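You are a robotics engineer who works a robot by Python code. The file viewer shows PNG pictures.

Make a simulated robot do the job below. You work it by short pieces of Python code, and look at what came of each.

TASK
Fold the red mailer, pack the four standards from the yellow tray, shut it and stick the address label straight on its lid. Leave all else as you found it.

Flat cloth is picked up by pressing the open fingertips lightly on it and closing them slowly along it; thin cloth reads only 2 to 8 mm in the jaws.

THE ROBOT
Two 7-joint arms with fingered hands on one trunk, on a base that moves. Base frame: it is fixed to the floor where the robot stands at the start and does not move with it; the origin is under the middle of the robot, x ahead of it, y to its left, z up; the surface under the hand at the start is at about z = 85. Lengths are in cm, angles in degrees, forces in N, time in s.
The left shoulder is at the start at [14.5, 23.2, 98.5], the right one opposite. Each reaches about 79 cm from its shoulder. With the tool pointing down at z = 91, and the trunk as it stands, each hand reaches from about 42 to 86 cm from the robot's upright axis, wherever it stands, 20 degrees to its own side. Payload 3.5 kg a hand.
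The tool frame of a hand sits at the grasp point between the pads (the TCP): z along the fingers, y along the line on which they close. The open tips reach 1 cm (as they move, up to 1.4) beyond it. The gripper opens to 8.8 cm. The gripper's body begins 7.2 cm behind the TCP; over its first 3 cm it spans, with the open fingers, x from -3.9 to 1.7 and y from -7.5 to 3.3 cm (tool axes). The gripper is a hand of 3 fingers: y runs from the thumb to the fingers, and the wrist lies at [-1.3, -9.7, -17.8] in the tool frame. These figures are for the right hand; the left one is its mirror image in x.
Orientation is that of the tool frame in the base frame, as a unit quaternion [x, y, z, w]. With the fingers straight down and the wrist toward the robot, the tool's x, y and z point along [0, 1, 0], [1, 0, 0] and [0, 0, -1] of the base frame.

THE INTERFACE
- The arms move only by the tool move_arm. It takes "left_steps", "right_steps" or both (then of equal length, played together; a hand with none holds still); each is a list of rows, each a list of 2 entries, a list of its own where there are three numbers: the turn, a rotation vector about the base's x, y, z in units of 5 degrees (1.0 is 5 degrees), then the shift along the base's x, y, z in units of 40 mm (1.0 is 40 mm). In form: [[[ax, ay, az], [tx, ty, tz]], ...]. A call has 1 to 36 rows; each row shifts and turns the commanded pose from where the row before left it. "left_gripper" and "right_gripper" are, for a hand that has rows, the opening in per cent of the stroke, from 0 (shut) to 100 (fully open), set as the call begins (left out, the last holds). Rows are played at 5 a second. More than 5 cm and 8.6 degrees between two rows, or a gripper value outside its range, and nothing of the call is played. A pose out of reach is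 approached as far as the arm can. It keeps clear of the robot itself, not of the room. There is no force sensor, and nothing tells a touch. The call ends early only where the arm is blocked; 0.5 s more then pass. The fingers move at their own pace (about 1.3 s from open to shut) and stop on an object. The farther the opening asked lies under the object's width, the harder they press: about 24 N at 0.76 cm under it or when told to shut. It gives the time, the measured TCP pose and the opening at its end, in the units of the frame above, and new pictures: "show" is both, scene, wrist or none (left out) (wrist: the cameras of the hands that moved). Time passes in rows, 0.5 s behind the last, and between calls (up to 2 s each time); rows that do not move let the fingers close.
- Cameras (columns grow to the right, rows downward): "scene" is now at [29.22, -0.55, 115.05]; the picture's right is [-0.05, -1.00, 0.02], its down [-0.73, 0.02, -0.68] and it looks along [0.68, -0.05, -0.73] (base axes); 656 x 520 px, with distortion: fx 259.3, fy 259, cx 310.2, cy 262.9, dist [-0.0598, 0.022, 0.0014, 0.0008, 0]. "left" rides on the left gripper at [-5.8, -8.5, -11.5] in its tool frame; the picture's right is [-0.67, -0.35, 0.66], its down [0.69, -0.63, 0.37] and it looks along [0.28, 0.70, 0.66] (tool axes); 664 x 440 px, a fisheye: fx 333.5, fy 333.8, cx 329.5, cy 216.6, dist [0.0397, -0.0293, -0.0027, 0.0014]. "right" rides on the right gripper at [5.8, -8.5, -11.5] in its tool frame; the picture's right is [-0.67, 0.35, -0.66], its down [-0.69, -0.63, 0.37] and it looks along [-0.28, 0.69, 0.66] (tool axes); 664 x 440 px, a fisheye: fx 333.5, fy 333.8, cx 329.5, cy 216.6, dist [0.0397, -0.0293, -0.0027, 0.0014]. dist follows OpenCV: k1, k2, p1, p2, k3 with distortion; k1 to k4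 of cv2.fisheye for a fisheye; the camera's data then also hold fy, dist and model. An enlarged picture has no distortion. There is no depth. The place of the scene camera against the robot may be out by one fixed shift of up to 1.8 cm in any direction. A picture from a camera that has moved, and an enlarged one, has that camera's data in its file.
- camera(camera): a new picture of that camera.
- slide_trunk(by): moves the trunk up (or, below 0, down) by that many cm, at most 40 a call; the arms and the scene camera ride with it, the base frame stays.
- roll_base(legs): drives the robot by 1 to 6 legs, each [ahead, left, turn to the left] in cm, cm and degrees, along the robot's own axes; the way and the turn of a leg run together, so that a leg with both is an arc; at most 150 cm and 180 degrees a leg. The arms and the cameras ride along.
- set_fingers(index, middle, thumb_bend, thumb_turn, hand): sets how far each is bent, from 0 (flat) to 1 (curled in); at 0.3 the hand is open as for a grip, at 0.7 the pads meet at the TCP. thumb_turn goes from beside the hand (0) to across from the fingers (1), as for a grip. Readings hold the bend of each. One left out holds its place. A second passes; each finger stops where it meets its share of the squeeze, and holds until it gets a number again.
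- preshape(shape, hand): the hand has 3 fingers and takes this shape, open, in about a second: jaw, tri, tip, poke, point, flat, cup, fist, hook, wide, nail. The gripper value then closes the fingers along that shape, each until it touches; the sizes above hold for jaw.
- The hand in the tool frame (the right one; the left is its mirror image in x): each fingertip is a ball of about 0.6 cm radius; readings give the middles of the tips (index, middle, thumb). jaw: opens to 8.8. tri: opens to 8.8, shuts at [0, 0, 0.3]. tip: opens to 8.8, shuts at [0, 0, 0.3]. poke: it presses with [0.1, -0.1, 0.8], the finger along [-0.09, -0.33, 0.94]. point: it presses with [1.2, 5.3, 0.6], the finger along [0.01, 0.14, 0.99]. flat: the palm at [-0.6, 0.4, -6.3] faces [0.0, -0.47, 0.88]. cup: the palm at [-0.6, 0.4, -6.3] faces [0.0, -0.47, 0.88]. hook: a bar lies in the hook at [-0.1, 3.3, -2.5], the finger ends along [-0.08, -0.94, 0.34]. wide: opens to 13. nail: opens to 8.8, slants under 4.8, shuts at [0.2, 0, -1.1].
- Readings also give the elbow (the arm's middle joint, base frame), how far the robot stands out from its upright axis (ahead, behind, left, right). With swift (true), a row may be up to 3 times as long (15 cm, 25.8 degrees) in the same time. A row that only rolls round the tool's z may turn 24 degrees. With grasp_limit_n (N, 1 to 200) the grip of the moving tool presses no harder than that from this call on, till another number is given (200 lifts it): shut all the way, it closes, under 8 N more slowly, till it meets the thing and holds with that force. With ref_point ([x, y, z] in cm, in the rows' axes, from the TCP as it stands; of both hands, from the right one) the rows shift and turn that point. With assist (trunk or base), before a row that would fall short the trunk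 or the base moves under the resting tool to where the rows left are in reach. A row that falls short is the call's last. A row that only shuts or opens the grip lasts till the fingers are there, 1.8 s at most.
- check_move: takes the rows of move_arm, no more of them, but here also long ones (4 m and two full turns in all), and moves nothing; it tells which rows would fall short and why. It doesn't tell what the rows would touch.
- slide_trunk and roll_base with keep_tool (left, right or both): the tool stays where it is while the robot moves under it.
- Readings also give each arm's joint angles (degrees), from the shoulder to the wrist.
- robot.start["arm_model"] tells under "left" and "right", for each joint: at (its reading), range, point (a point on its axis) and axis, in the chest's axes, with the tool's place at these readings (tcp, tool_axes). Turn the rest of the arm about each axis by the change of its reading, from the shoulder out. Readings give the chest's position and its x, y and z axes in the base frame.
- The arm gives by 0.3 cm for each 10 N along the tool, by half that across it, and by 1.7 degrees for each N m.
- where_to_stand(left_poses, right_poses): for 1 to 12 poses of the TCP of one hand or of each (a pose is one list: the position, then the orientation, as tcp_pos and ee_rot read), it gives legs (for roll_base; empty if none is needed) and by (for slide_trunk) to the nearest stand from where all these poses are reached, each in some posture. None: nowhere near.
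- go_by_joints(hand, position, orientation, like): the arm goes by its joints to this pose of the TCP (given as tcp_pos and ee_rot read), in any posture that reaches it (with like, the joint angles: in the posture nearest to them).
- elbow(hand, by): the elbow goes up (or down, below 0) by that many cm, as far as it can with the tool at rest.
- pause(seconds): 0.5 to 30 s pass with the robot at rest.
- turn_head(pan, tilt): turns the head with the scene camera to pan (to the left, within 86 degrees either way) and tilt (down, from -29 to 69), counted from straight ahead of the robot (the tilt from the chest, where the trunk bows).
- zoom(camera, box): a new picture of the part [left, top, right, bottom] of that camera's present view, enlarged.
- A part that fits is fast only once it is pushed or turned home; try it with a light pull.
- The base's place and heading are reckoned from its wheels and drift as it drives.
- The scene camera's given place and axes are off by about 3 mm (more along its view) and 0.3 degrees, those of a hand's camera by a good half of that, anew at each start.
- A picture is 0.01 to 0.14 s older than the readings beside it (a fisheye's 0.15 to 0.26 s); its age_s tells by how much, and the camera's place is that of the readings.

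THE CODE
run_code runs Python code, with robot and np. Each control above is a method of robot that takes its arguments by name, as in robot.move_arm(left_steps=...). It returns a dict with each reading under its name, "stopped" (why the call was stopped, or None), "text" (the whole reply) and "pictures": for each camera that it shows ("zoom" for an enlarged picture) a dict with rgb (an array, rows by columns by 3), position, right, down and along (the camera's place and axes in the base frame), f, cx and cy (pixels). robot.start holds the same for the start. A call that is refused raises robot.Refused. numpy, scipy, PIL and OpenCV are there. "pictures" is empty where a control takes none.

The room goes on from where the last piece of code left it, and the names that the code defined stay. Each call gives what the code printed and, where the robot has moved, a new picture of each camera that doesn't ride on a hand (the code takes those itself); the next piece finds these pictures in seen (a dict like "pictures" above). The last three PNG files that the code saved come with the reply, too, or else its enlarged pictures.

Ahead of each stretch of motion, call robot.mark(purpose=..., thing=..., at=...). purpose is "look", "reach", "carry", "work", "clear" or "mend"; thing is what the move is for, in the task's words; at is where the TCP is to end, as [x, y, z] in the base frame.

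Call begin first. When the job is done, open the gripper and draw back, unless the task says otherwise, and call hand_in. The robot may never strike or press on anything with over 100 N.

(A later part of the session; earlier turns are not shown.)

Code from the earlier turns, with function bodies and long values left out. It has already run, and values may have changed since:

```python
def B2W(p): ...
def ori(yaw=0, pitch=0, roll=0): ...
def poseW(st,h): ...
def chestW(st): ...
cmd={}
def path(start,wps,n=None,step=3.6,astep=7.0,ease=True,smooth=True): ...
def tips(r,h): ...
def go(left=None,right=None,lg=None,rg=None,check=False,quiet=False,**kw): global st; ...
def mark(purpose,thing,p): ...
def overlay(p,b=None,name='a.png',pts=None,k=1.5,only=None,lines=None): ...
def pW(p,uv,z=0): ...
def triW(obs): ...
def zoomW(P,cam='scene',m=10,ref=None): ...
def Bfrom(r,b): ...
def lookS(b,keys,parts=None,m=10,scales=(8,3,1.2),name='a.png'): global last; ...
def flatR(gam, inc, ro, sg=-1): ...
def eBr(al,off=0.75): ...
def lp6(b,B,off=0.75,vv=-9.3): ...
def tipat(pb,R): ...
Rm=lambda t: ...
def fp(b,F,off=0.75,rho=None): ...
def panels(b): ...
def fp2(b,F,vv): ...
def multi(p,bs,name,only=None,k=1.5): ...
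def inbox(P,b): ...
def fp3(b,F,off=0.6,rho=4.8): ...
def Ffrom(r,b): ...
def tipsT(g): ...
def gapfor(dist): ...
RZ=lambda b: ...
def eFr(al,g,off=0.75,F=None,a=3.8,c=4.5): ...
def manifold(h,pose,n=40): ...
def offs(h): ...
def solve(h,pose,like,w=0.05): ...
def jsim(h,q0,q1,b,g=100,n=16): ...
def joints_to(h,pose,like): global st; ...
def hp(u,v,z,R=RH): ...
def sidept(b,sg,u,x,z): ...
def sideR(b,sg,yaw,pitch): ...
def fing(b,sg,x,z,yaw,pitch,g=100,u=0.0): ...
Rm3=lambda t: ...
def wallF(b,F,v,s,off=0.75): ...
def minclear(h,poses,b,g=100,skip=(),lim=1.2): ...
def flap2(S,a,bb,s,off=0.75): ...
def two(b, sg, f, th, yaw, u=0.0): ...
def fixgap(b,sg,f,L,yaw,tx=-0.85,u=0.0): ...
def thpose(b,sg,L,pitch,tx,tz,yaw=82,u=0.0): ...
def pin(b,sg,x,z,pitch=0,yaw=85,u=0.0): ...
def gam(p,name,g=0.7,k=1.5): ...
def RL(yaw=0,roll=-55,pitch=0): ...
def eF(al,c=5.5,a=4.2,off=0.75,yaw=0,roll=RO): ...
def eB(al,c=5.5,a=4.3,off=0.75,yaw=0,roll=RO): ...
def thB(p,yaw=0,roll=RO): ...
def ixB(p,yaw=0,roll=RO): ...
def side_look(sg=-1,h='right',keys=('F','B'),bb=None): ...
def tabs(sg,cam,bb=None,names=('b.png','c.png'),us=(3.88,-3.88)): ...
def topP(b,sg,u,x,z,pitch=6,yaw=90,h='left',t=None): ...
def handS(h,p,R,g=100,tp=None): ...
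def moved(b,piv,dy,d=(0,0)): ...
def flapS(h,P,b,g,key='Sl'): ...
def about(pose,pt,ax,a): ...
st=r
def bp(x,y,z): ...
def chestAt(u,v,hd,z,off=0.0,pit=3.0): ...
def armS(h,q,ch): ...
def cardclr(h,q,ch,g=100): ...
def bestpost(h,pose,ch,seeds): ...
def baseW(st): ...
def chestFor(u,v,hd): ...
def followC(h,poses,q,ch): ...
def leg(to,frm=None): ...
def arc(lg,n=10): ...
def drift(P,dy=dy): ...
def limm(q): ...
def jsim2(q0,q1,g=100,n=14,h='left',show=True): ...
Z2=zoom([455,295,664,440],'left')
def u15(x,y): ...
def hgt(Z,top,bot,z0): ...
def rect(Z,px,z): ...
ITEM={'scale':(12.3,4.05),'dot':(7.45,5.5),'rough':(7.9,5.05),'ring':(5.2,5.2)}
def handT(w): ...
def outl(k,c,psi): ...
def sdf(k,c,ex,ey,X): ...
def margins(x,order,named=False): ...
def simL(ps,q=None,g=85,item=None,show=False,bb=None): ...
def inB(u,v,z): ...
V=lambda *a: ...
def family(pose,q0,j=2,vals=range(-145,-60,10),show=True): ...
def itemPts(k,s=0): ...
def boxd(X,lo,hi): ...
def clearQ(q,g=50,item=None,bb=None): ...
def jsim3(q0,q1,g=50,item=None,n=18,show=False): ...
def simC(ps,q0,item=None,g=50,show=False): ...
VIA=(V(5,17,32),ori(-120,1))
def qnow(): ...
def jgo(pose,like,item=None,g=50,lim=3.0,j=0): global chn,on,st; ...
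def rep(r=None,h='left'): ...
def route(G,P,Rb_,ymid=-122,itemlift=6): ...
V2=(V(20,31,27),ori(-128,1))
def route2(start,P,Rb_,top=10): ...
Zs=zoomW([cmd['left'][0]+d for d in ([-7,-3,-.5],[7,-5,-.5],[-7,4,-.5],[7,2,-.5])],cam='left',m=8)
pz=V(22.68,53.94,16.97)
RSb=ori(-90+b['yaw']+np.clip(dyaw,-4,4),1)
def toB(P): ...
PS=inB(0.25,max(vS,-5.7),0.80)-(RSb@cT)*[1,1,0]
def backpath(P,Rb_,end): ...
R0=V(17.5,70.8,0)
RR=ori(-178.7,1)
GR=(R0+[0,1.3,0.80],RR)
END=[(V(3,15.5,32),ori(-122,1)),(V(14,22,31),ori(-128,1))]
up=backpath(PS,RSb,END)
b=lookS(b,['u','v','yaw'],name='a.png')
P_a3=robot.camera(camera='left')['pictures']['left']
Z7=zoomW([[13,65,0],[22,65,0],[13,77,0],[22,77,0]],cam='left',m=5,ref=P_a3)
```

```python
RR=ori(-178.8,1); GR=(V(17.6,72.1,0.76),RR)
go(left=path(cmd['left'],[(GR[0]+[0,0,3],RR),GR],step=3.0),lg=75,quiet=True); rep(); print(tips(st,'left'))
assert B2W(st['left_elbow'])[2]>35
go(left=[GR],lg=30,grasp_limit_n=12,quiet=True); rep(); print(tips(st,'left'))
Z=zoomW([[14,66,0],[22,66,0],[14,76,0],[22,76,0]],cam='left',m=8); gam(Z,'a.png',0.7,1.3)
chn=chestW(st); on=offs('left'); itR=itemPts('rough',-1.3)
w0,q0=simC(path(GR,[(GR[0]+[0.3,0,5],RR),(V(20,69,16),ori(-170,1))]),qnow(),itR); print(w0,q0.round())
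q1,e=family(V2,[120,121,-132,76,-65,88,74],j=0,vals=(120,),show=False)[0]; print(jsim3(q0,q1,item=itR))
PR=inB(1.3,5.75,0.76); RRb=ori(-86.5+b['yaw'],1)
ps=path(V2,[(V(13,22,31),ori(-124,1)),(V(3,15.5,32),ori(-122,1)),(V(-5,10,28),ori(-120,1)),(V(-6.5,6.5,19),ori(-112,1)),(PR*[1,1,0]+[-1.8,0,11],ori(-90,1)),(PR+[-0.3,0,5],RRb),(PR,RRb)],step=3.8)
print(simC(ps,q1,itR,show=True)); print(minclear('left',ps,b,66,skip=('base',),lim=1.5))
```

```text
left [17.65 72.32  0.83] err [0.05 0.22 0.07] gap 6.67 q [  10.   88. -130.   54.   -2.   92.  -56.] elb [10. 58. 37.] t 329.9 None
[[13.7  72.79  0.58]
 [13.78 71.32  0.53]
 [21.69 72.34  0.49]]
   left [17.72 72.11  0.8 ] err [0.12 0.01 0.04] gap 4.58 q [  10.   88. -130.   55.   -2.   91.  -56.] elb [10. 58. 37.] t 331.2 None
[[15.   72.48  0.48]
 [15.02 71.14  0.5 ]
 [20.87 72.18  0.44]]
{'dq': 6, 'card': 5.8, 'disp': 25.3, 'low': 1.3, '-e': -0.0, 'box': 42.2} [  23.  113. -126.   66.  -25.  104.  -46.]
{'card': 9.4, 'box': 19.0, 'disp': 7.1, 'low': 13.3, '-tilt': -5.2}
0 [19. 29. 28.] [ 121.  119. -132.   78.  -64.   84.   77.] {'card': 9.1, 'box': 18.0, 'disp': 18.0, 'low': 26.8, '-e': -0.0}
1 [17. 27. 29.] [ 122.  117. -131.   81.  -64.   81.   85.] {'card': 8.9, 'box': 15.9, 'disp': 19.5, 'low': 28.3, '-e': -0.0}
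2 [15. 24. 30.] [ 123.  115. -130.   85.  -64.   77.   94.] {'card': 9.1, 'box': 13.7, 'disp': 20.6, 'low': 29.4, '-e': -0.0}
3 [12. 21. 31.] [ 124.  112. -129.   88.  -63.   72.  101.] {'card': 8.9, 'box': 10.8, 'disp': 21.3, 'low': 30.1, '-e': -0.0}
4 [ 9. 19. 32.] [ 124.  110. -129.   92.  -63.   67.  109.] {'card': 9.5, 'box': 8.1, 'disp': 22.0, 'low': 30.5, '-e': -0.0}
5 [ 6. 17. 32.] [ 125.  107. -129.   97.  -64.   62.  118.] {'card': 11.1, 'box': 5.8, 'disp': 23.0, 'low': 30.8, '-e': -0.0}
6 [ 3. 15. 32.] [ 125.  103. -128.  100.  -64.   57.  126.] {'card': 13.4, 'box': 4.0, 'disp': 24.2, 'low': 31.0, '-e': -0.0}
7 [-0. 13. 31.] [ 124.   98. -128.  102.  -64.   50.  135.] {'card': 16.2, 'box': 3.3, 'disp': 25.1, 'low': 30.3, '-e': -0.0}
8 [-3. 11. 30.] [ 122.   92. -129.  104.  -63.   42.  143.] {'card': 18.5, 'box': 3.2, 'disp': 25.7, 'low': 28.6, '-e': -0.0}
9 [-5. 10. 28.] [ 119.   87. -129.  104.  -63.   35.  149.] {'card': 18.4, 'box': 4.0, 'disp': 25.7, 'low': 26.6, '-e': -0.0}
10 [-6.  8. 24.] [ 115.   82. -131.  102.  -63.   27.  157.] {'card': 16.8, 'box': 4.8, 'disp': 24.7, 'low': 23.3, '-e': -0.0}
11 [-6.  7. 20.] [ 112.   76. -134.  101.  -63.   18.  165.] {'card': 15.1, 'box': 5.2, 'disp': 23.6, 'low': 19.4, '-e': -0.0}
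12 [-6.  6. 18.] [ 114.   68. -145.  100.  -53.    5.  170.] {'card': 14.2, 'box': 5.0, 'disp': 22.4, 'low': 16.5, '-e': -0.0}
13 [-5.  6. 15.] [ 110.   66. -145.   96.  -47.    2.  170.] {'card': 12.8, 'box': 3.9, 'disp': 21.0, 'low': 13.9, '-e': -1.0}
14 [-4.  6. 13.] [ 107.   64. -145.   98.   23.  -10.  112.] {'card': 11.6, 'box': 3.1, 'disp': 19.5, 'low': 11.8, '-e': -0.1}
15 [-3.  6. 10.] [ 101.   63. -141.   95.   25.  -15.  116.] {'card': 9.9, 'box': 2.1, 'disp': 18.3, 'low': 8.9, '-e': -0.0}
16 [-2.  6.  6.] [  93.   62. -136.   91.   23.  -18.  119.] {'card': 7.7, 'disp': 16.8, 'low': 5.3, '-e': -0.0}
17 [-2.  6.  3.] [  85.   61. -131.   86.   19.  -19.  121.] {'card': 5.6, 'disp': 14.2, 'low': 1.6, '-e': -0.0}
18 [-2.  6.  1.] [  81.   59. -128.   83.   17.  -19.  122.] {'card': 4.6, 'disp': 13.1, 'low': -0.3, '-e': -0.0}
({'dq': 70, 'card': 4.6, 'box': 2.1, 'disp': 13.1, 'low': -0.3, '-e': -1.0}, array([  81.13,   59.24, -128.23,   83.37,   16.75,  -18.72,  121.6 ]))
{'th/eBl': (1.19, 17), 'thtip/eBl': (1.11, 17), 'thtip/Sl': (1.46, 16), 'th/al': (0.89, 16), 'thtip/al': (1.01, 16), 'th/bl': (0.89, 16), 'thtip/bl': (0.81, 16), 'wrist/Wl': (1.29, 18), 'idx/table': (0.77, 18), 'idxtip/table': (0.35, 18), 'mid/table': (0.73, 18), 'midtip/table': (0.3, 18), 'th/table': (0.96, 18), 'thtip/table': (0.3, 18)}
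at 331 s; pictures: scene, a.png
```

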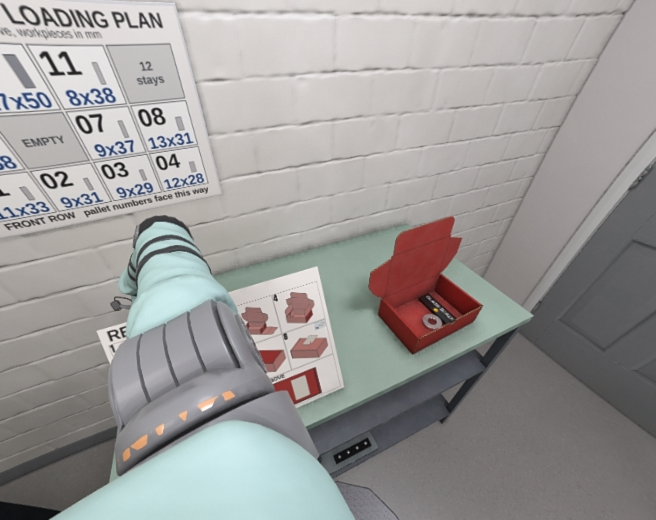

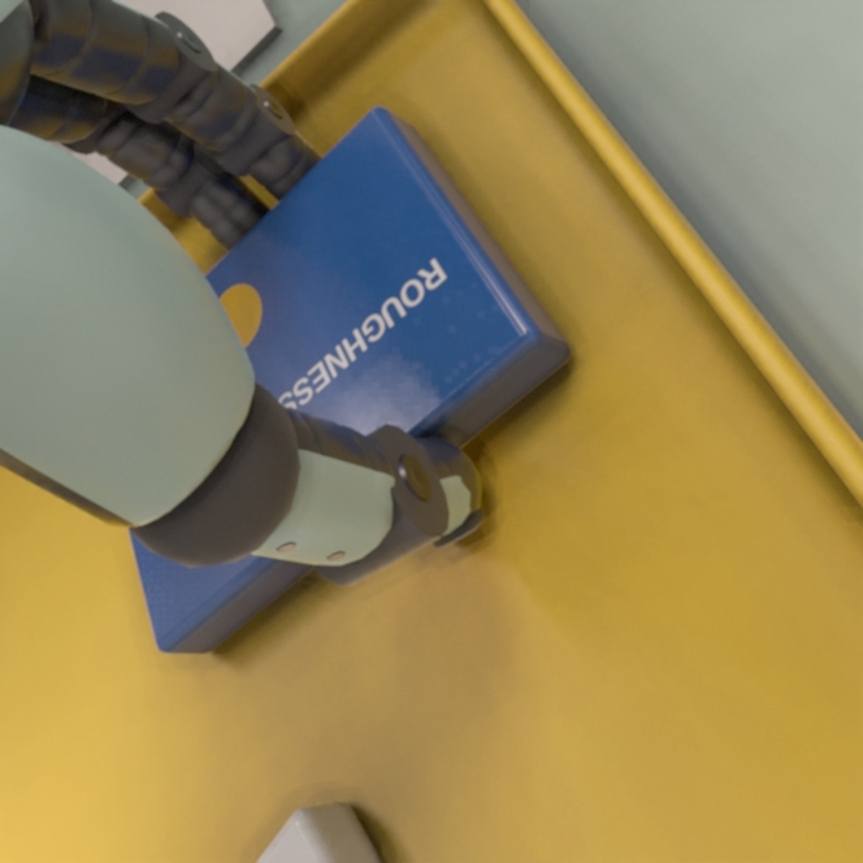

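```python
HOV=(V(-7.6,2.2,14),ori(-120,1)); QH=np.array([104,60,-139,84,1,17,103.])
for LP,ly in (((20,69,15),-170),((21,62,18),-170),((22,52,18),-165),((21,46,18),-165)):
    w0,q0=simC(path(GR,[(GR[0]+[0.3,0,5],RR),(V(*LP),ori(ly,1))]),qnow(),itR)
    for P,yaw in (((5,17,32),-120),((7,18,33),-125)):
        via=(V(*P),ori(yaw,1)); q1,e=family(via,[85,108,-85,100,-69,63,126],j=0,vals=(85,),show=False)[0]
        q2,e=family(HOV,QH,vals=(-139,),show=False)[0]
        print(LP,q0.round(),P,jsim3(q0,q1,item=itR),jsim3(q1,q2,item=itR))
ps=path(HOV,[(V(-5,2.5,11.5),ori(-100,1)),(PR*[1,1,0]+[-1.0,-1.2,9],ori(-88,1)),(PR+[-0.3,0,5],RRb),(PR,RRb)],astep=6)
print(simC(ps,q2,itR,show=True)); print(minclear('left',ps,b,66,skip=('base',),lim=1.5))
```

```text
(20, 69, 15) [  22.  112. -127.   65.  -24.  104.  -46.] (5, 17, 32) {'card': 3.8, 'box': 5.4, 'disp': 0.7, 'low': 8.6, '-tilt': -15.6} {'card': 11.7, 'box': 0.5, 'disp': 22.3, 'low': 13.0, '-tilt': -13.6}
(20, 69, 15) [  22.  112. -127.   65.  -24.  104.  -46.] (7, 18, 33) {'card': 4.4, 'box': 7.1, 'disp': 1.8, 'low': 9.4, '-tilt': -12.3} {'card': 11.1, 'box': -0.4, 'disp': 22.5, 'low': 13.0, '-tilt': -13.2}
(21, 62, 18) [  29.  119. -113.   69.  -37.  105.  -30.] (5, 17, 32) {'card': 4.4, 'box': 5.4, 'disp': 4.2, 'low': 12.8, '-tilt': -13.2} {'card': 11.7, 'box': 0.5, 'disp': 22.3, 'low': 13.0, '-tilt': -13.6}
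(21, 62, 18) [  29.  119. -113.   69.  -37.  105.  -30.] (7, 18, 33) {'card': 4.6, 'box': 7.1, 'disp': 5.4, 'low': 13.8, '-tilt': -10.0} {'card': 11.1, 'box': -0.4, 'disp': 22.5, 'low': 13.0, '-tilt': -13.2}
(22, 52, 18) [  35.  116. -101.   68.  -42.  104.   -9.] (5, 17, 32) {'card': 4.9, 'box': 5.4, 'disp': 6.5, 'low': 15.3, '-tilt': -11.0} {'card': 11.7, 'box': 0.5, 'disp': 22.3, 'low': 13.0, '-tilt': -13.6}
(22, 52, 18) [  35.  116. -101.   68.  -42.  104.   -9.] (7, 18, 33) {'card': 4.8, 'box': 7.1, 'disp': 7.3, 'low': 16.1, '-tilt': -8.1} {'card': 11.1, 'box': -0.4, 'disp': 22.5, 'low': 13.0, '-tilt': -13.2}
(21, 46, 18) [ 39. 115. -94.  71. -46. 101.   4.] (5, 17, 32) {'card': 5.1, 'box': 5.4, 'disp': 7.6, 'low': 16.4, '-tilt': -9.4} {'card': 11.7, 'box': 0.5, 'disp': 22.3, 'low': 13.0, '-tilt': -13.6}
(21, 46, 18) [ 39. 115. -94.  71. -46. 101.   4.] (7, 18, 33) {'card': 4.9, 'box': 7.1, 'disp': 8.1, 'low': 16.9, '-tilt': -6.7} {'card': 11.1, 'box': -0.4, 'disp': 22.5, 'low': 13.0, '-tilt': -13.2}
0 [-7.  2. 14.] [ 104.   59. -140.   84.    4.   14.  104.] {'card': 14.4, 'box': 3.5, 'disp': 24.7, 'low': 12.7, '-e': -0.0}
1 [-7.  2. 13.] [ 104.   59. -141.   86.    8.    8.  108.] {'card': 14.0, 'box': 3.4, 'disp': 24.1, 'low': 12.1, '-e': -0.0}
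2 [-6.  2. 12.] [ 104.   58. -142.   87.   11.    3.  112.] {'card': 13.5, 'box': 3.4, 'disp': 23.3, 'low': 11.3, '-e': -0.0}
3 [-5.  3. 11.] [ 103.   58. -143.   87.   15.   -2.  115.] {'card': 12.9, 'box': 3.3, 'disp': 22.4, 'low': 10.4, '-e': -0.0}
4 [-4.  3. 10.] [ 102.   59. -143.   89.   18.   -7.  118.] {'card': 11.8, 'box': 2.7, 'disp': 21.1, 'low': 9.4, '-e': -0.0}
5 [-3.  4.  9.] [ 100.   60. -142.   91.   21.  -13.  122.] {'card': 10.3, 'disp': 19.2, 'low': 8.0, '-e': -0.0}
6 [-2.  6.  6.] [  94.   61. -138.   91.   19.  -18.  124.] {'card': 7.7, 'disp': 16.5, 'low': 4.9, '-e': -0.0}
7 [-2.  6.  3.] [  86.   60. -133.   86.   15.  -18.  126.] {'card': 5.8, 'disp': 14.2, 'low': 1.5, '-e': -0.0}
8 [-2.  6.  1.] [  82.   58. -131.   83.   13.  -18.  126.] {'card': 4.9, 'disp': 13.1, 'low': -0.3, '-e': -0.0}
({'dq': 7, 'card': 4.9, 'box': 2.7, 'disp': 13.1, 'low': -0.3, '-e': -0.0}, array([  82.36,   58.41, -130.56,   83.31,   13.44,  -18.43,  126.35]))
{'th/eBl': (1.19, 7), 'thtip/eBl': (1.11, 6), 'thtip/Sl': (1.47, 6), 'th/al': (0.96, 6), 'thtip/al': (1.21, 6), 'th/bl': (0.9, 6), 'thtip/bl': (0.82, 6), 'wrist/Wl': (1.29, 8), 'idx/table': (0.77, 8), 'idxtip/table': (0.35, 8), 'mid/table': (0.73, 8), 'midtip/table': (0.3, 8), 'th/table': (0.96, 8), 'thtip/table': (0.3, 8)}
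at 331 s; pictures: none, as the robot has not moved
```

```python
res=[]
for LP,ly in (((22,52,20),-160),((21,44,21),-155)):
    w0,q0=simC(path(GR,[(GR[0]+[0.3,0,5],RR),(V(20,66,14),ori(-172,1)),(V(*LP),ori(ly,1))]),qnow(),itR)
    for P,yaw in (((1,17,33),-120),((-1,16,34),-120),((2,19,33),-125),((-2,18,33),-125)):
        via=(V(*P),ori(yaw,1)); q1,e=family(via,[85,108,-85,100,-69,63,126],j=0,vals=(85,),show=False)[0]
        for H in (HOV,(V(-9,2.5,14.5),ori(-122,1))):
            q2,e=family(H,QH,vals=(-139,),show=False)[0]
            print(LP,P,H[0],jsim3(q0,q1,item=itR),jsim3(q1,q2,item=itR))
```

```text
(22, 52, 20) (1, 17, 33) [-7.6  2.2 14. ] {'card': 2.8, 'box': 4.7, 'disp': 7.6, 'low': 16.4, '-tilt': -13.1} {'card': 12.7, 'box': 3.4, 'disp': 23.8, 'low': 13.0, '-tilt': -15.5}
(22, 52, 20) (1, 17, 33) [-9.   2.5 14.5] {'card': 2.8, 'box': 4.7, 'disp': 7.6, 'low': 16.4, '-tilt': -13.1} {'card': 13.1, 'box': 4.0, 'disp': 24.0, 'low': 13.5, '-tilt': -15.3}
(22, 52, 20) (-1, 16, 34) [-7.6  2.2 14. ] {'card': 2.6, 'box': 4.5, 'disp': 7.4, 'low': 16.2, '-tilt': -14.2} {'card': 13.2, 'box': 3.4, 'disp': 25.0, 'low': 13.0, '-tilt': -16.3}
(22, 52, 20) (-1, 16, 34) [-9.   2.5 14.5] {'card': 2.6, 'box': 4.5, 'disp': 7.4, 'low': 16.2, '-tilt': -14.2} {'card': 13.6, 'box': 4.6, 'disp': 25.7, 'low': 13.5, '-tilt': -16.1}
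(22, 52, 20) (2, 19, 33) [-7.6  2.2 14. ] {'card': 2.2, 'box': 6.2, 'disp': 8.3, 'low': 17.1, '-tilt': -10.4} {'card': 11.4, 'box': 3.3, 'disp': 23.1, 'low': 13.0, '-tilt': -15.5}
(22, 52, 20) (2, 19, 33) [-9.   2.5 14.5] {'card': 2.2, 'box': 6.2, 'disp': 8.3, 'low': 17.1, '-tilt': -10.4} {'card': 11.4, 'box': 3.8, 'disp': 23.3, 'low': 13.5, '-tilt': -15.3}
(22, 52, 20) (-2, 18, 33) [-7.6  2.2 14. ] {'card': 1.5, 'box': 5.6, 'disp': 7.6, 'low': 16.4, '-tilt': -12.7} {'card': 12.7, 'box': 3.4, 'disp': 24.7, 'low': 13.0, '-tilt': -16.6}
(22, 52, 20) (-2, 18, 33) [-9.   2.5 14.5] {'card': 1.5, 'box': 5.6, 'disp': 7.6, 'low': 16.4, '-tilt': -12.7} {'card': 13.1, 'box': 4.6, 'disp': 24.9, 'low': 13.5, '-tilt': -16.4}
(21, 44, 21) (1, 17, 33) [-7.6  2.2 14. ] {'card': 3.1, 'box': 4.7, 'disp': 10.0, 'low': 18.8, '-tilt': -10.3} {'card': 12.7, 'box': 3.4, 'disp': 23.8, 'low': 13.0, '-tilt': -15.5}
(21, 44, 21) (1, 17, 33) [-9.   2.5 14.5] {'card': 3.1, 'box': 4.7, 'disp': 10.0, 'low': 18.8, '-tilt': -10.3} {'card': 13.1, 'box': 4.0, 'disp': 24.0, 'low': 13.5, '-tilt': -15.3}
(21, 44, 21) (-1, 16, 34) [-7.6  2.2 14. ] {'card': 2.8, 'box': 4.3, 'disp': 9.9, 'low': 18.7, '-tilt': -11.2} {'card': 13.2, 'box': 3.4, 'disp': 25.0, 'low': 13.0, '-tilt': -16.3}
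(21, 44, 21) (-1, 16, 34) [-9.   2.5 14.5] {'card': 2.8, 'box': 4.3, 'disp': 9.9, 'low': 18.7, '-tilt': -11.2} {'card': 13.6, 'box': 4.6, 'disp': 25.7, 'low': 13.5, '-tilt': -16.1}
(21, 44, 21) (2, 19, 33) [-7.6  2.2 14. ] {'card': 2.4, 'box': 6.2, 'disp': 10.6, 'low': 19.4, '-tilt': -8.0} {'card': 11.4, 'box': 3.3, 'disp': 23.1, 'low': 13.0, '-tilt': -15.5}
(21, 44, 21) (2, 19, 33) [-9.   2.5 14.5] {'card': 2.4, 'box': 6.2, 'disp': 10.6, 'low': 19.4, '-tilt': -8.0} {'card': 11.4, 'box': 3.8, 'disp': 23.3, 'low': 13.5, '-tilt': -15.3}
(21, 44, 21) (-2, 18, 33) [-7.6  2.2 14. ] {'card': 1.8, 'box': 5.4, 'disp': 10.0, 'low': 18.8, '-tilt': -10.0} {'card': 12.7, 'box': 3.4, 'disp': 24.7, 'low': 13.0, '-tilt': -16.6}
(21, 44, 21) (-2, 18, 33) [-9.   2.5 14.5] {'card': 1.8, 'box': 5.4, 'disp': 10.0, 'low': 18.8, '-tilt': -10.0} {'card': 13.1, 'box': 4.6, 'disp': 24.9, 'low': 13.5, '-tilt': -16.4}
at 331 s; pictures: none, as the robot has not moved
```

```python
def carry(G,item,gaplim,lift):
    global chn,on
    go(left=path(cmd['left'],[(G[0]+[0.2,0,4],G[1]),lift],step=3.0),quiet=True); rep()
    assert gaplim[0]<st['left_finger_gap']<gaplim[1]
    global Zs,pz
    pz=poseW(st,'left'); Zs=zoomW([pz[0]+pz[1]@V(*d) for d in ([-4,-4,.5],[6.5,-4,.5],[-4,4,.5],[6.5,4,.5])],cam='left',m=8); gam(Zs,'c.png',0.7,1.5)
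    chn=chestW(st); on=offs('left')
    jgo(V2,[125,121,-136,76,-67,88,74],item,lim=4)
    ps=path(V2,[(V(13,22,31),ori(-124,1)),(V(3,16,32),ori(-122,1)),(V(-6,10.5,28),ori(-121,1))],step=3.8); w,qe=simC(ps,qnow(),item); print(w,qe.round()); assert w['box']>2.5 and w['card']>5
    go(left=ps,quiet=True); rep(); chn=chestW(st); on=offs('left')
    assert gaplim[0]<st['left_finger_gap']<gaplim[1]
    jgo(HOV,QH,item,j=2,lim=2.8)
mark('carry','roughness standard',PR)
carry(GR,itR,(4.3,5.2),(V(20,68,16),ori(-170,1)))
b=lookS(b,['u','v','yaw'],name='a.png')
pl=robot.camera(camera='left')['pictures']['left']; overlay(pl,b,'b.png')
```

```text
left [19.91 67.94 16.18] err [-0.09 -0.06  0.18] gap 4.59 q [  19.  115. -120.   67.  -26.  103.  -43.] elb [ 9. 59. 51.] t 333.0 None
plan [ 125.  121. -137.   76.  -66.   86.   74.] 0.0 {'card': 9.3, 'box': 19.0, 'disp': 7.6, 'low': 13.9, '-tilt': -4.8}
   left [19.97 30.85 26.99] err [-0.03 -0.15 -0.01] gap 4.55 q [ 120.  121. -132.   77.  -64.   86.   73.] elb [ 8. 60. 49.] t 335.9 None
{'dq': 8, 'card': 8.9, 'box': 3.5, 'disp': 17.9, 'low': 26.7, '-e': -0.0} [ 120.   89. -128.  106.  -65.   37.  149.]
   left [-6.06 10.49 27.92] err [-0.06 -0.01 -0.08] gap 4.55 q [ 114.   91. -120.  106.  -69.   40.  150.] elb [ 7. 45. 54.] t 339.3 None
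plan [ 104.   60. -139.   84.    1.   16.  103.] 0.0 {'card': 14.6, 'box': 3.3, 'disp': 25.1, 'low': 13.0, '-tilt': -5.8}
   left [-7.56  2.22 14.07] err [0.04 0.02 0.07] gap 4.56 q [ 104.   60. -139.   84.    2.   17.  102.] elb [-0. 32. 52.] t 341.0 None
fit {'u': -2.7, 'v': -0.03, 'yaw': 1.56} med px 1.69
at 341 s; pictures: scene, c.png, a.png, b.png
```

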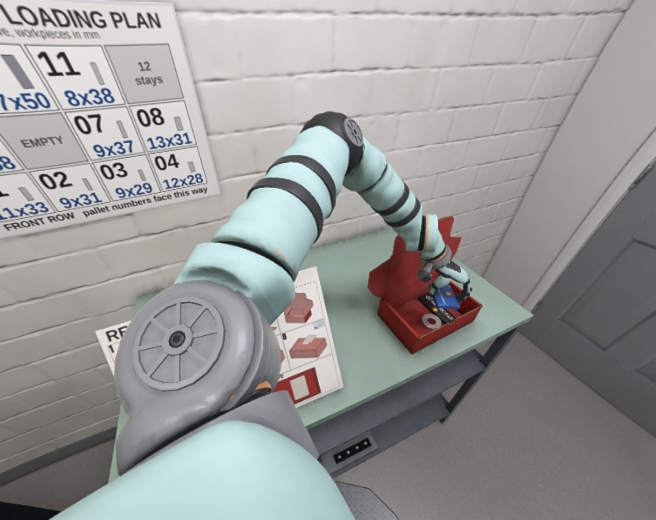

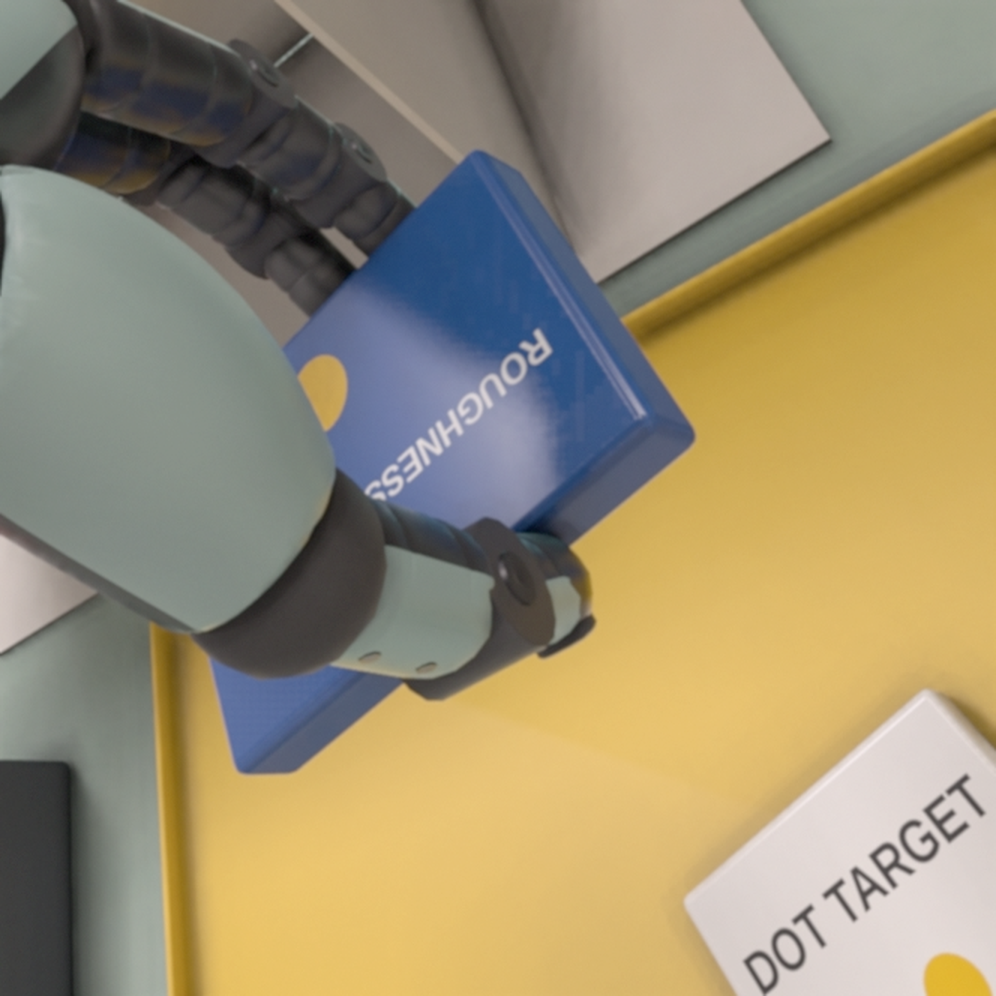

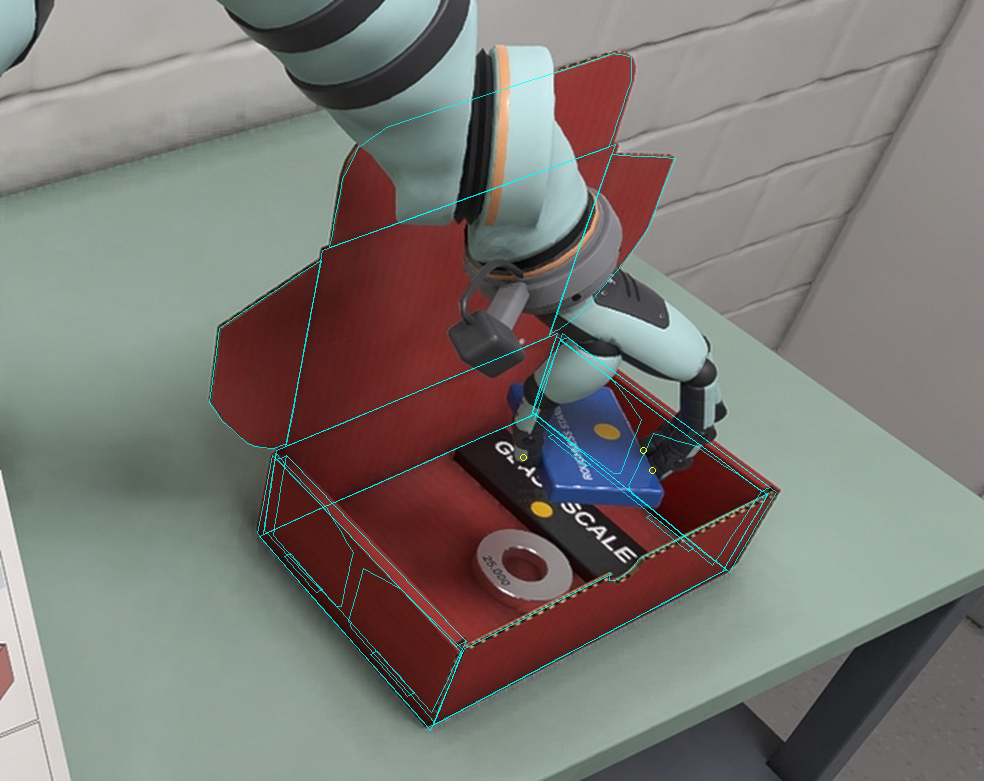

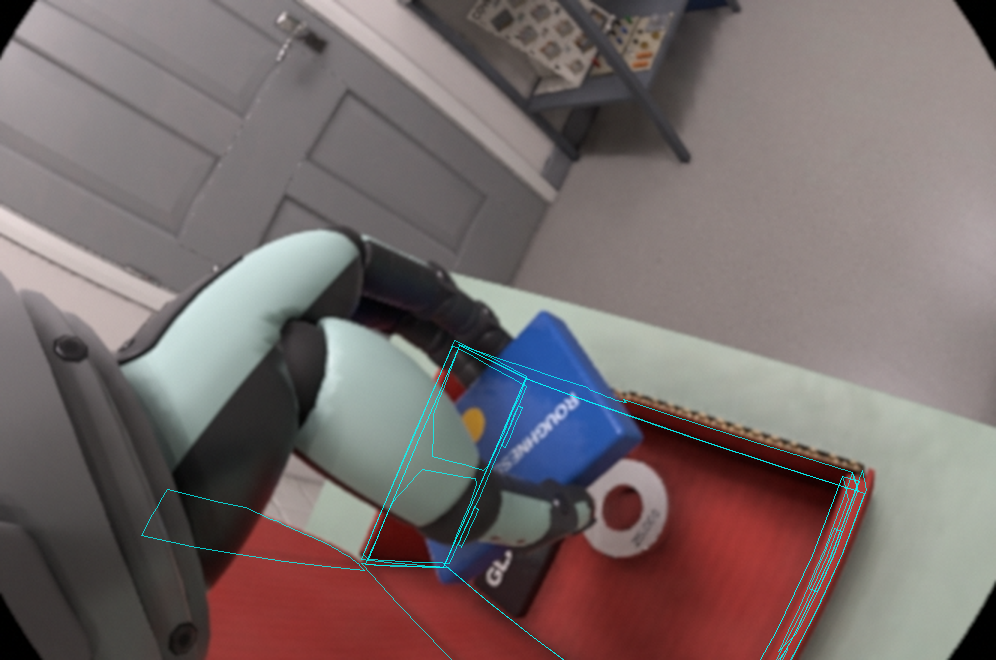

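```python
def inhand(px,zt=0.0):
    Q=np.array([pW(Zs,u15(*q),pz[0][2]-zt) for q in px]); QT=(Q-pz[0])@pz[1]; c=(QT[0]+QT[2])/2; a=np.degrees(np.arctan2(*(QT[2]-QT[1])[[1,0]]))
    print(QT.round(2).tolist(),c.round(2),round(a,1),np.linalg.norm(QT[1]-QT[0]).round(2),np.linalg.norm(QT[1]-QT[2]).round(2)); return c,a
cT,da=inhand([(477,150),(652,420),(240,772)],-0.05)
print(hgt(Zs,(652,420),(697,438),pz[0][2]-0.95) , [ (z,(pW(Zs,u15(697,438),pz[0][2]-z)-pW(Zs,u15(652,420),pz[0][2]+.05))[:2].round(2)) for z in (0.8,1.0,1.2)])
RRb=ori(-88+b['yaw'],1); PR=inB(2.6,5.8,0.76)-(RRb@cT)*[1,1,0]; print(toB(PR))
ps=path(cmd['left'],[(V(-5,2.6,11.5),ori(-100,1)),(PR*[1,1,0]+[-1.0,-1.2,9],ori(-88,1)),(PR+[-0.2,0,5],RRb),(PR+[0,0,1.0],RRb)],astep=6,step=3)+[(PR+[0,0,.3],RRb),(PR,RRb)]
print(simC(ps,qnow(),itR)); print(minclear('left',ps,b,66,skip=('base',),lim=1.2)); go(left=ps,check=True)
```

```text
[[-2.55, 2.33, -0.01], [-2.47, -2.8, -0.09], [5.15, -2.9, -0.1]] [ 1.3  -0.28 -0.06] -0.8 5.13 7.62
Traceback (most recent call last):
  File "code202", line 6, in <module>
    print(hgt(Zs,(652,420),(697,438),pz[0][2]-0.95) , [ (z,(pW(Zs,u15(697,438),pz[0][2]-z)-pW(Zs,u15(652,420),pz[0][2]+.05))[:2].round(2)) for z in (0.8,1.0,1.2)])
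          ~~~^^^^^^^^^^^^^^^^^^^^^^^^^^^^^^^^^^^^^^
  File "code162", line 4, in hgt
    B_=pW(Z,u15(*bot),z0); zs=np.arange(z0,12,0.05); d=[np.linalg.norm(pW(Z,u15(*top),z)[:2]-B_[:2]) for z in zs]; i=int(np.argmin(d)); return round(zs[i],2),round(d[i],2),B_
                                                                                                                         ~~~~~~~~~^^^
ValueError: attempt to get argmin of an empty sequence
at 341 s; pictures: none, as the robot has not moved
```

```python
cT=V(1.4,-0.25,0)
RRb=ori(-88+b['yaw'],1); PR=inB(2.6,5.8,0.76)-(RRb@cT)*[1,1,0]; print(toB(PR))
ps=path(cmd['left'],[(V(-5,2.6,11.5),ori(-100,1)),(PR*[1,1,0]+[-1.0,-1.2,9],ori(-88,1)),(PR+[-0.2,0,5],RRb),(PR+[0,0,1.0],RRb)],astep=6,step=3)+[(PR+[0,0,.3],RRb),(PR,RRb)]
w,qe=simC(ps,qnow(),itR); print(w,qe.round()); print(minclear('left',ps,b,66,skip=('base',),lim=1.2)); go(left=ps,check=True)
assert w['card']>4 and w['dq']<15
go(left=ps,quiet=True); rep(); print(toB(tips(st,'left')))
pl=robot.camera(camera='left')['pictures']['left']; gam(pl,'a.png',0.7,1.5)
```

```text
[1.21 5.5  0.76]
{'dq': 6, 'card': 5.0, 'box': 2.2, 'disp': 13.2, 'low': -0.3, '-e': -0.0} [  83.   59. -130.   83.   12.  -17.  125.]
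{'th/bl': (1.14, 7), 'thtip/bl': (1.06, 7), 'wrist/Wl': (1.11, 11), 'idx/table': (0.77, 11), 'idxtip/table': (0.35, 11), 'mid/table': (0.73, 11), 'midtip/table': (0.3, 11), 'thtip/table': (0.3, 11), 'th/table': (0.96, 11)}
12 rows: every row is in reach
left fingertips at the last pose, as now bent (base frame): [[48.9, -1.1, 86.1], [50.1, -1.6, 86.1], [51.3, 4.4, 86.0]]
   left [-1.58  5.47  0.69] err [ 0.06 -0.03 -0.07] gap 4.56 q [  82.   60. -128.   83.   15.  -17.  122.] elb [ 3. 32. 42.] t 343.7 None
[[0.86 2.73 0.41]
 [2.28 2.83 0.4 ]
 [1.12 8.78 0.3 ]]
at 344 s; pictures: scene, a.png
```

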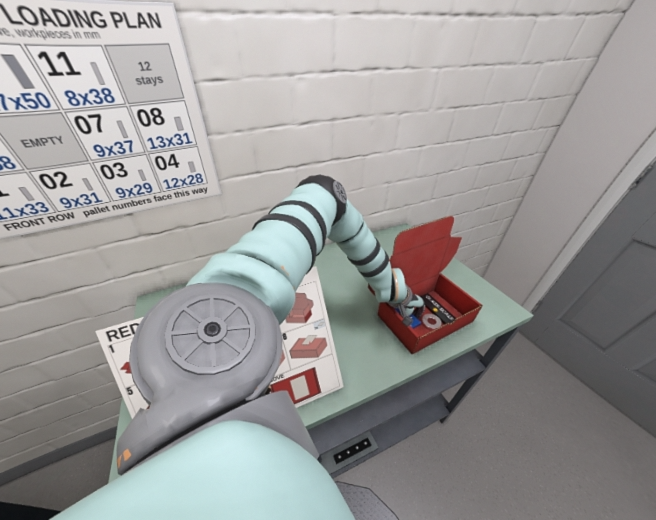

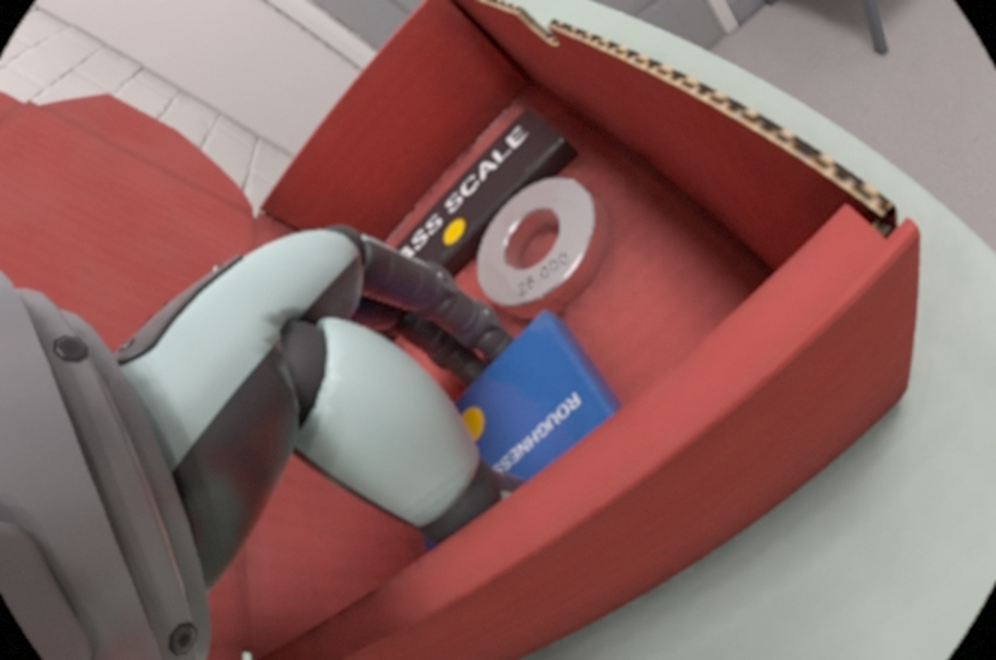

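```python
chn=chestW(st); on=offs('left')
def back2(P,Rb_):
    return path((P,Rb_),[(P*[1,1,0]+[-0.3,0,6],Rb_),(P*[1,1,0]+[-1.2,-1.4,9.5],ori(-90,1)),(V(-5,2.6,12),ori(-102,1)),(V(-7.2,3.5,17),ori(-118,1)),(V(-4,11,29),ori(-121,1))]+END,step=4.2)
up=back2(PR,RRb); w,qv=simC(up,qnow(),None,g=64); print(len(up),w,qv.round()); go(left=up,check=True); assert w['dq']<20 and w['box']>1.5
Pd=rect(Z2,[(174,160),(366,247),(344,391),(148,269)],0.8); D0=Pd.mean(0)*[1,1,0]; RD=ori(-163.7,1); GD=(D0-RD[:,0]*1.2*[1,1,0]+[0,0,0.78],RD); print(GD[0])
mark('clear','roughness standard',END[-1][0])
go(left=[cmd['left']],lg=64,quiet=True); rep()
assert st['left_finger_gap']>5.3
go(left=up,quiet=True); rep(); chn=chestW(st); on=offs('left')
b=lookS(b,['u','v','yaw'],name='a.png')
mark('reach','dot target standard',GD[0])
jgo((GD[0]*[1,1,0]+[0,0,12],RD),[10,108,-105,55,-15,100,-35],g=70,lim=3.0)
P_a4=robot.camera(camera='left')['pictures']['left']
Z8=zoomW([[21,60,0],[32,60,0],[21,72,0],[32,72,0]],cam='left',m=5,ref=P_a4); gam(Z8,'c.png',0.9,1.5)
print(simC(path(cmd['left'],[GD]),qnow(),g=75))
```

```text
17 {'dq': 18, 'card': 5.9, 'disp': 14.4, 'low': 1.9, '-e': -0.0, 'box': 3.0} [ 138.  110. -145.   81.  -61.   78.   90.]
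17 rows: every row is in reach
left fingertips at the last pose, as now bent (base frame): [[68.5, 9.5, 116.3], [69.1, 8.3, 116.3], [74.0, 12.0, 116.2]]
[[25.21, 61.46], [23.08, 68.62], [28.44, 70.18], [30.51, 62.93]] c [26.81 65.8   0.8 ] sides [7.46 5.58 7.54 5.5 ] dir01 106.3
[26.47 66.95  0.78]
   left [-1.6   5.47  0.71] err [ 0.04 -0.03 -0.05] gap 5.63 q [  82.   60. -128.   83.   15.  -17.  122.] elb [ 3. 32. 42.] t 344.9 None
   left [14.02 22.07 30.88] err [ 0.02  0.07 -0.12] gap 5.62 q [ 121.  111. -128.   83.  -60.   77.   91.] elb [ 9. 55. 51.] t 348.9 None
fit {'u': -2.69, 'v': -0.07, 'yaw': 1.43} med px 1.17
plan [  10.   88. -145.   26.   -6.  138.  -61.] 0.29 {'card': 6.4, 'box': 11.4, 'disp': 5.0, 'low': 10.4, '-tilt': -17.6}
Traceback (most recent call last):
  File "code204", line 13, in <module>
    jgo((GD[0]*[1,1,0]+[0,0,12],RD),[10,108,-105,55,-15,100,-35],g=70,lim=3.0)
    ~~~^^^^^^^^^^^^^^^^^^^^^^^^^^^^^^^^^^^^^^^^^^^^^^^^^^^^^^^^^^^^^^^^^^^^^^^
  File "code176", line 8, in jgo
    assert e<0.1 and min(w['card'],w['box'],w['disp'])>=lim,'not clear'
           ^^^^^^^^^^^^^^^^^^^^^^^^^^^^^^^^^^^^^^^^^^^^^^^^
AssertionError: not clear
at 349 s; pictures: scene, a.png
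```

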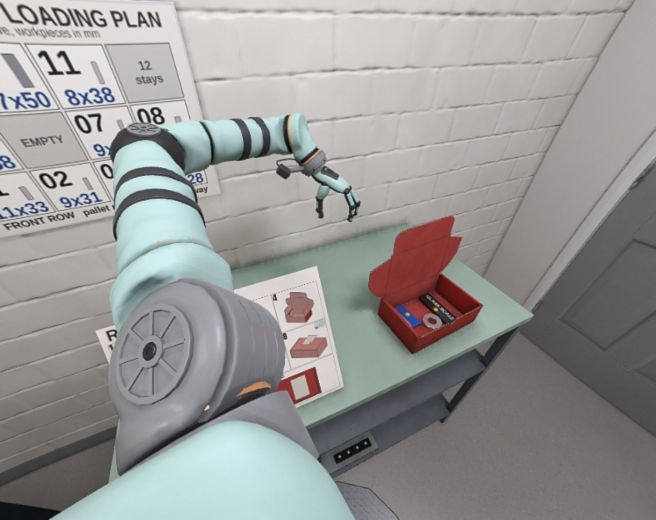

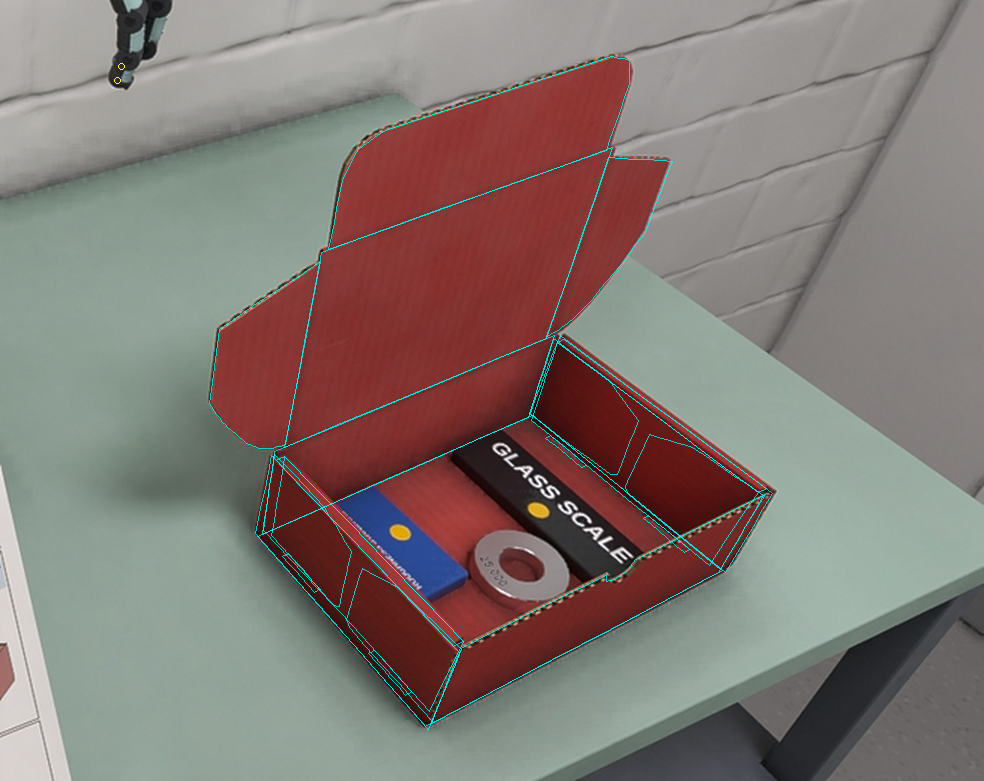

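```python
ITEM['dotx']=(5.55,7.5); itD=itemPts('dotx',-1.3)
RD=ori(-73.7,0.5); GD=(D0-RD[:,0]*1.3*[1,1,0]+[0,0,0.76],RD); print(GD[0], tipsT(100),tipsT(88))
for q1 in (-15,0,15,30):
    H=(GD[0]*[1,1,0]+[0,0,13],RD)
    q2,e=family(H,[q1,120,-110,90,50,65,15],j=0,vals=(q1,),show=False)[0]
    print(q2.round(),round(e,2),jsim3(qnow(),q2,g=70),simC(path(H,[GD]),q2,g=100))
go(left=path(cmd['left'],[(V(22,40,27),ori(-110,1)),(V(25,60,18),ori(-85,1)),H,GD]),check=True)
print(simC(path(cmd['left'],[(V(22,40,27),ori(-110,1)),(V(25,60,18),ori(-85,1)),H,GD]),qnow(),g=100))
```

```text
[25.56 65.43  0.76] [[ 0.5   4.93  0.22]
 [-0.92  4.97  0.27]
 [ 0.   -5.01  0.12]] [[ 0.5   4.43  0.25]
 [-0.92  4.47  0.3 ]
 [ 0.   -4.51  0.15]]
[ -15.  112. -104.   78.   50.   86.   13.] 0.0 {'card': 5.7, 'box': 10.3, 'disp': 3.8, 'low': 10.0, '-tilt': -29.4} ({'dq': 5, 'card': 4.3, 'box': 43.3, 'disp': 21.1, 'low': -0.1, '-e': -0.0}, array([ -12.47,   92.56, -101.89,   63.17,   56.13,   77.61,   13.44]))
[  -0.  112. -118.   78.   48.   85.   13.] 0.0 {'card': 5.7, 'box': 10.3, 'disp': 3.8, 'low': 10.0, '-tilt': -29.3} ({'dq': 5, 'card': 4.1, 'box': 42.9, 'disp': 21.1, 'low': -0.1, '-e': -0.0}, array([  -2.36,   91.36, -117.24,   62.9 ,   59.84,   82.15,   11.18]))
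[  15.  112. -133.   77.   47.   85.   13.] 0.0 {'card': 5.8, 'box': 10.3, 'disp': 3.7, 'low': 10.0, '-tilt': -29.1} ({'dq': 6, 'card': 3.9, 'box': 42.6, 'disp': 21.1, 'low': -0.1, '-e': -0.0}, array([   6.33,   89.2 , -131.7 ,   62.51,   63.77,   87.14,    9.06]))
[  29.  113. -145.   77.   46.   83.   15.] 0.19 {'card': 5.9, 'box': 10.3, 'disp': 3.7, 'low': 10.1, '-tilt': -28.1} ({'dq': 7, 'card': 3.6, 'box': 42.3, 'disp': 21.1, 'low': -0.1, '-e': -0.0}, array([  11.64,   86.95, -141.83,   62.2 ,   66.98,   91.28,    7.55]))
19 rows: every row is in reach
left fingertips at the last pose, as now bent (base frame): [[97.7, 42.6, 86.1], [99.1, 42.4, 86.1], [99.0, 49.5, 86.1]]
({'dq': 15, 'card': 4.8, 'box': 12.0, 'disp': 15.2, 'low': 7.8, '-e': -11.1}, array([  82.97,  145.  , -145.  ,   91.3 ,  -35.48,   28.87,   92.79]))
at 349 s; pictures: scene
```

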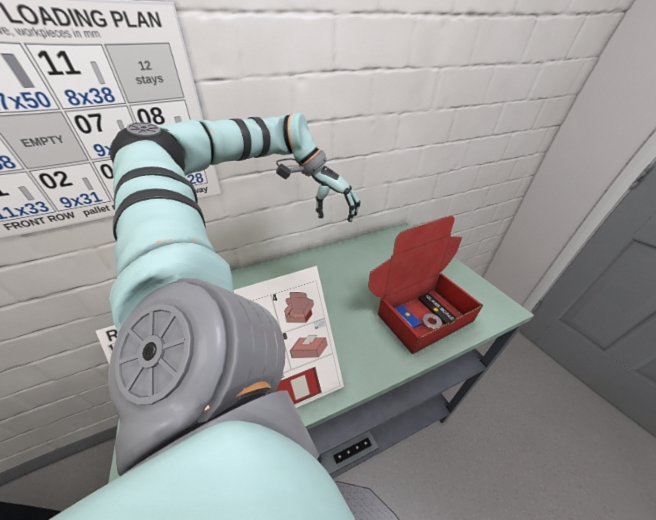

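```python
mark('reach','dot target standard',GD[0])
jgo((GD[0]*[1,1,0]+[0,0,13],RD),[-10,112,-108,78,50,86,13],g=70,lim=3.0)
P_a4=robot.camera(camera='left')['pictures']['left']
Z8=zoomW([[21,60,0],[32,60,0],[21,72,0],[32,72,0]],cam='left',m=5,ref=P_a4); gam(Z8,'c.png',1.0,1.5)
print(simC(path(cmd['left'],[GD]),qnow(),g=100))
```

```text
plan [ -10.  112. -109.   78.   49.   86.   13.] 0.0 {'card': 5.7, 'box': 10.3, 'disp': 3.8, 'low': 10.0, '-tilt': -29.4}
   left [25.56 65.33 12.88] err [ 0.   -0.1  -0.12] gap 5.62 q [  31.  112. -148.   76.   46.   84.   14.] elb [ 9. 60. 50.] t 352.9 None
({'dq': 7, 'card': 3.7, 'box': 42.5, 'disp': 21.1, 'low': -0.1, '-e': -0.0}, array([  11.9 ,   87.  , -141.85,   62.54,   67.07,   90.94,    7.42]))
at 353 s; pictures: scene, c.png
```

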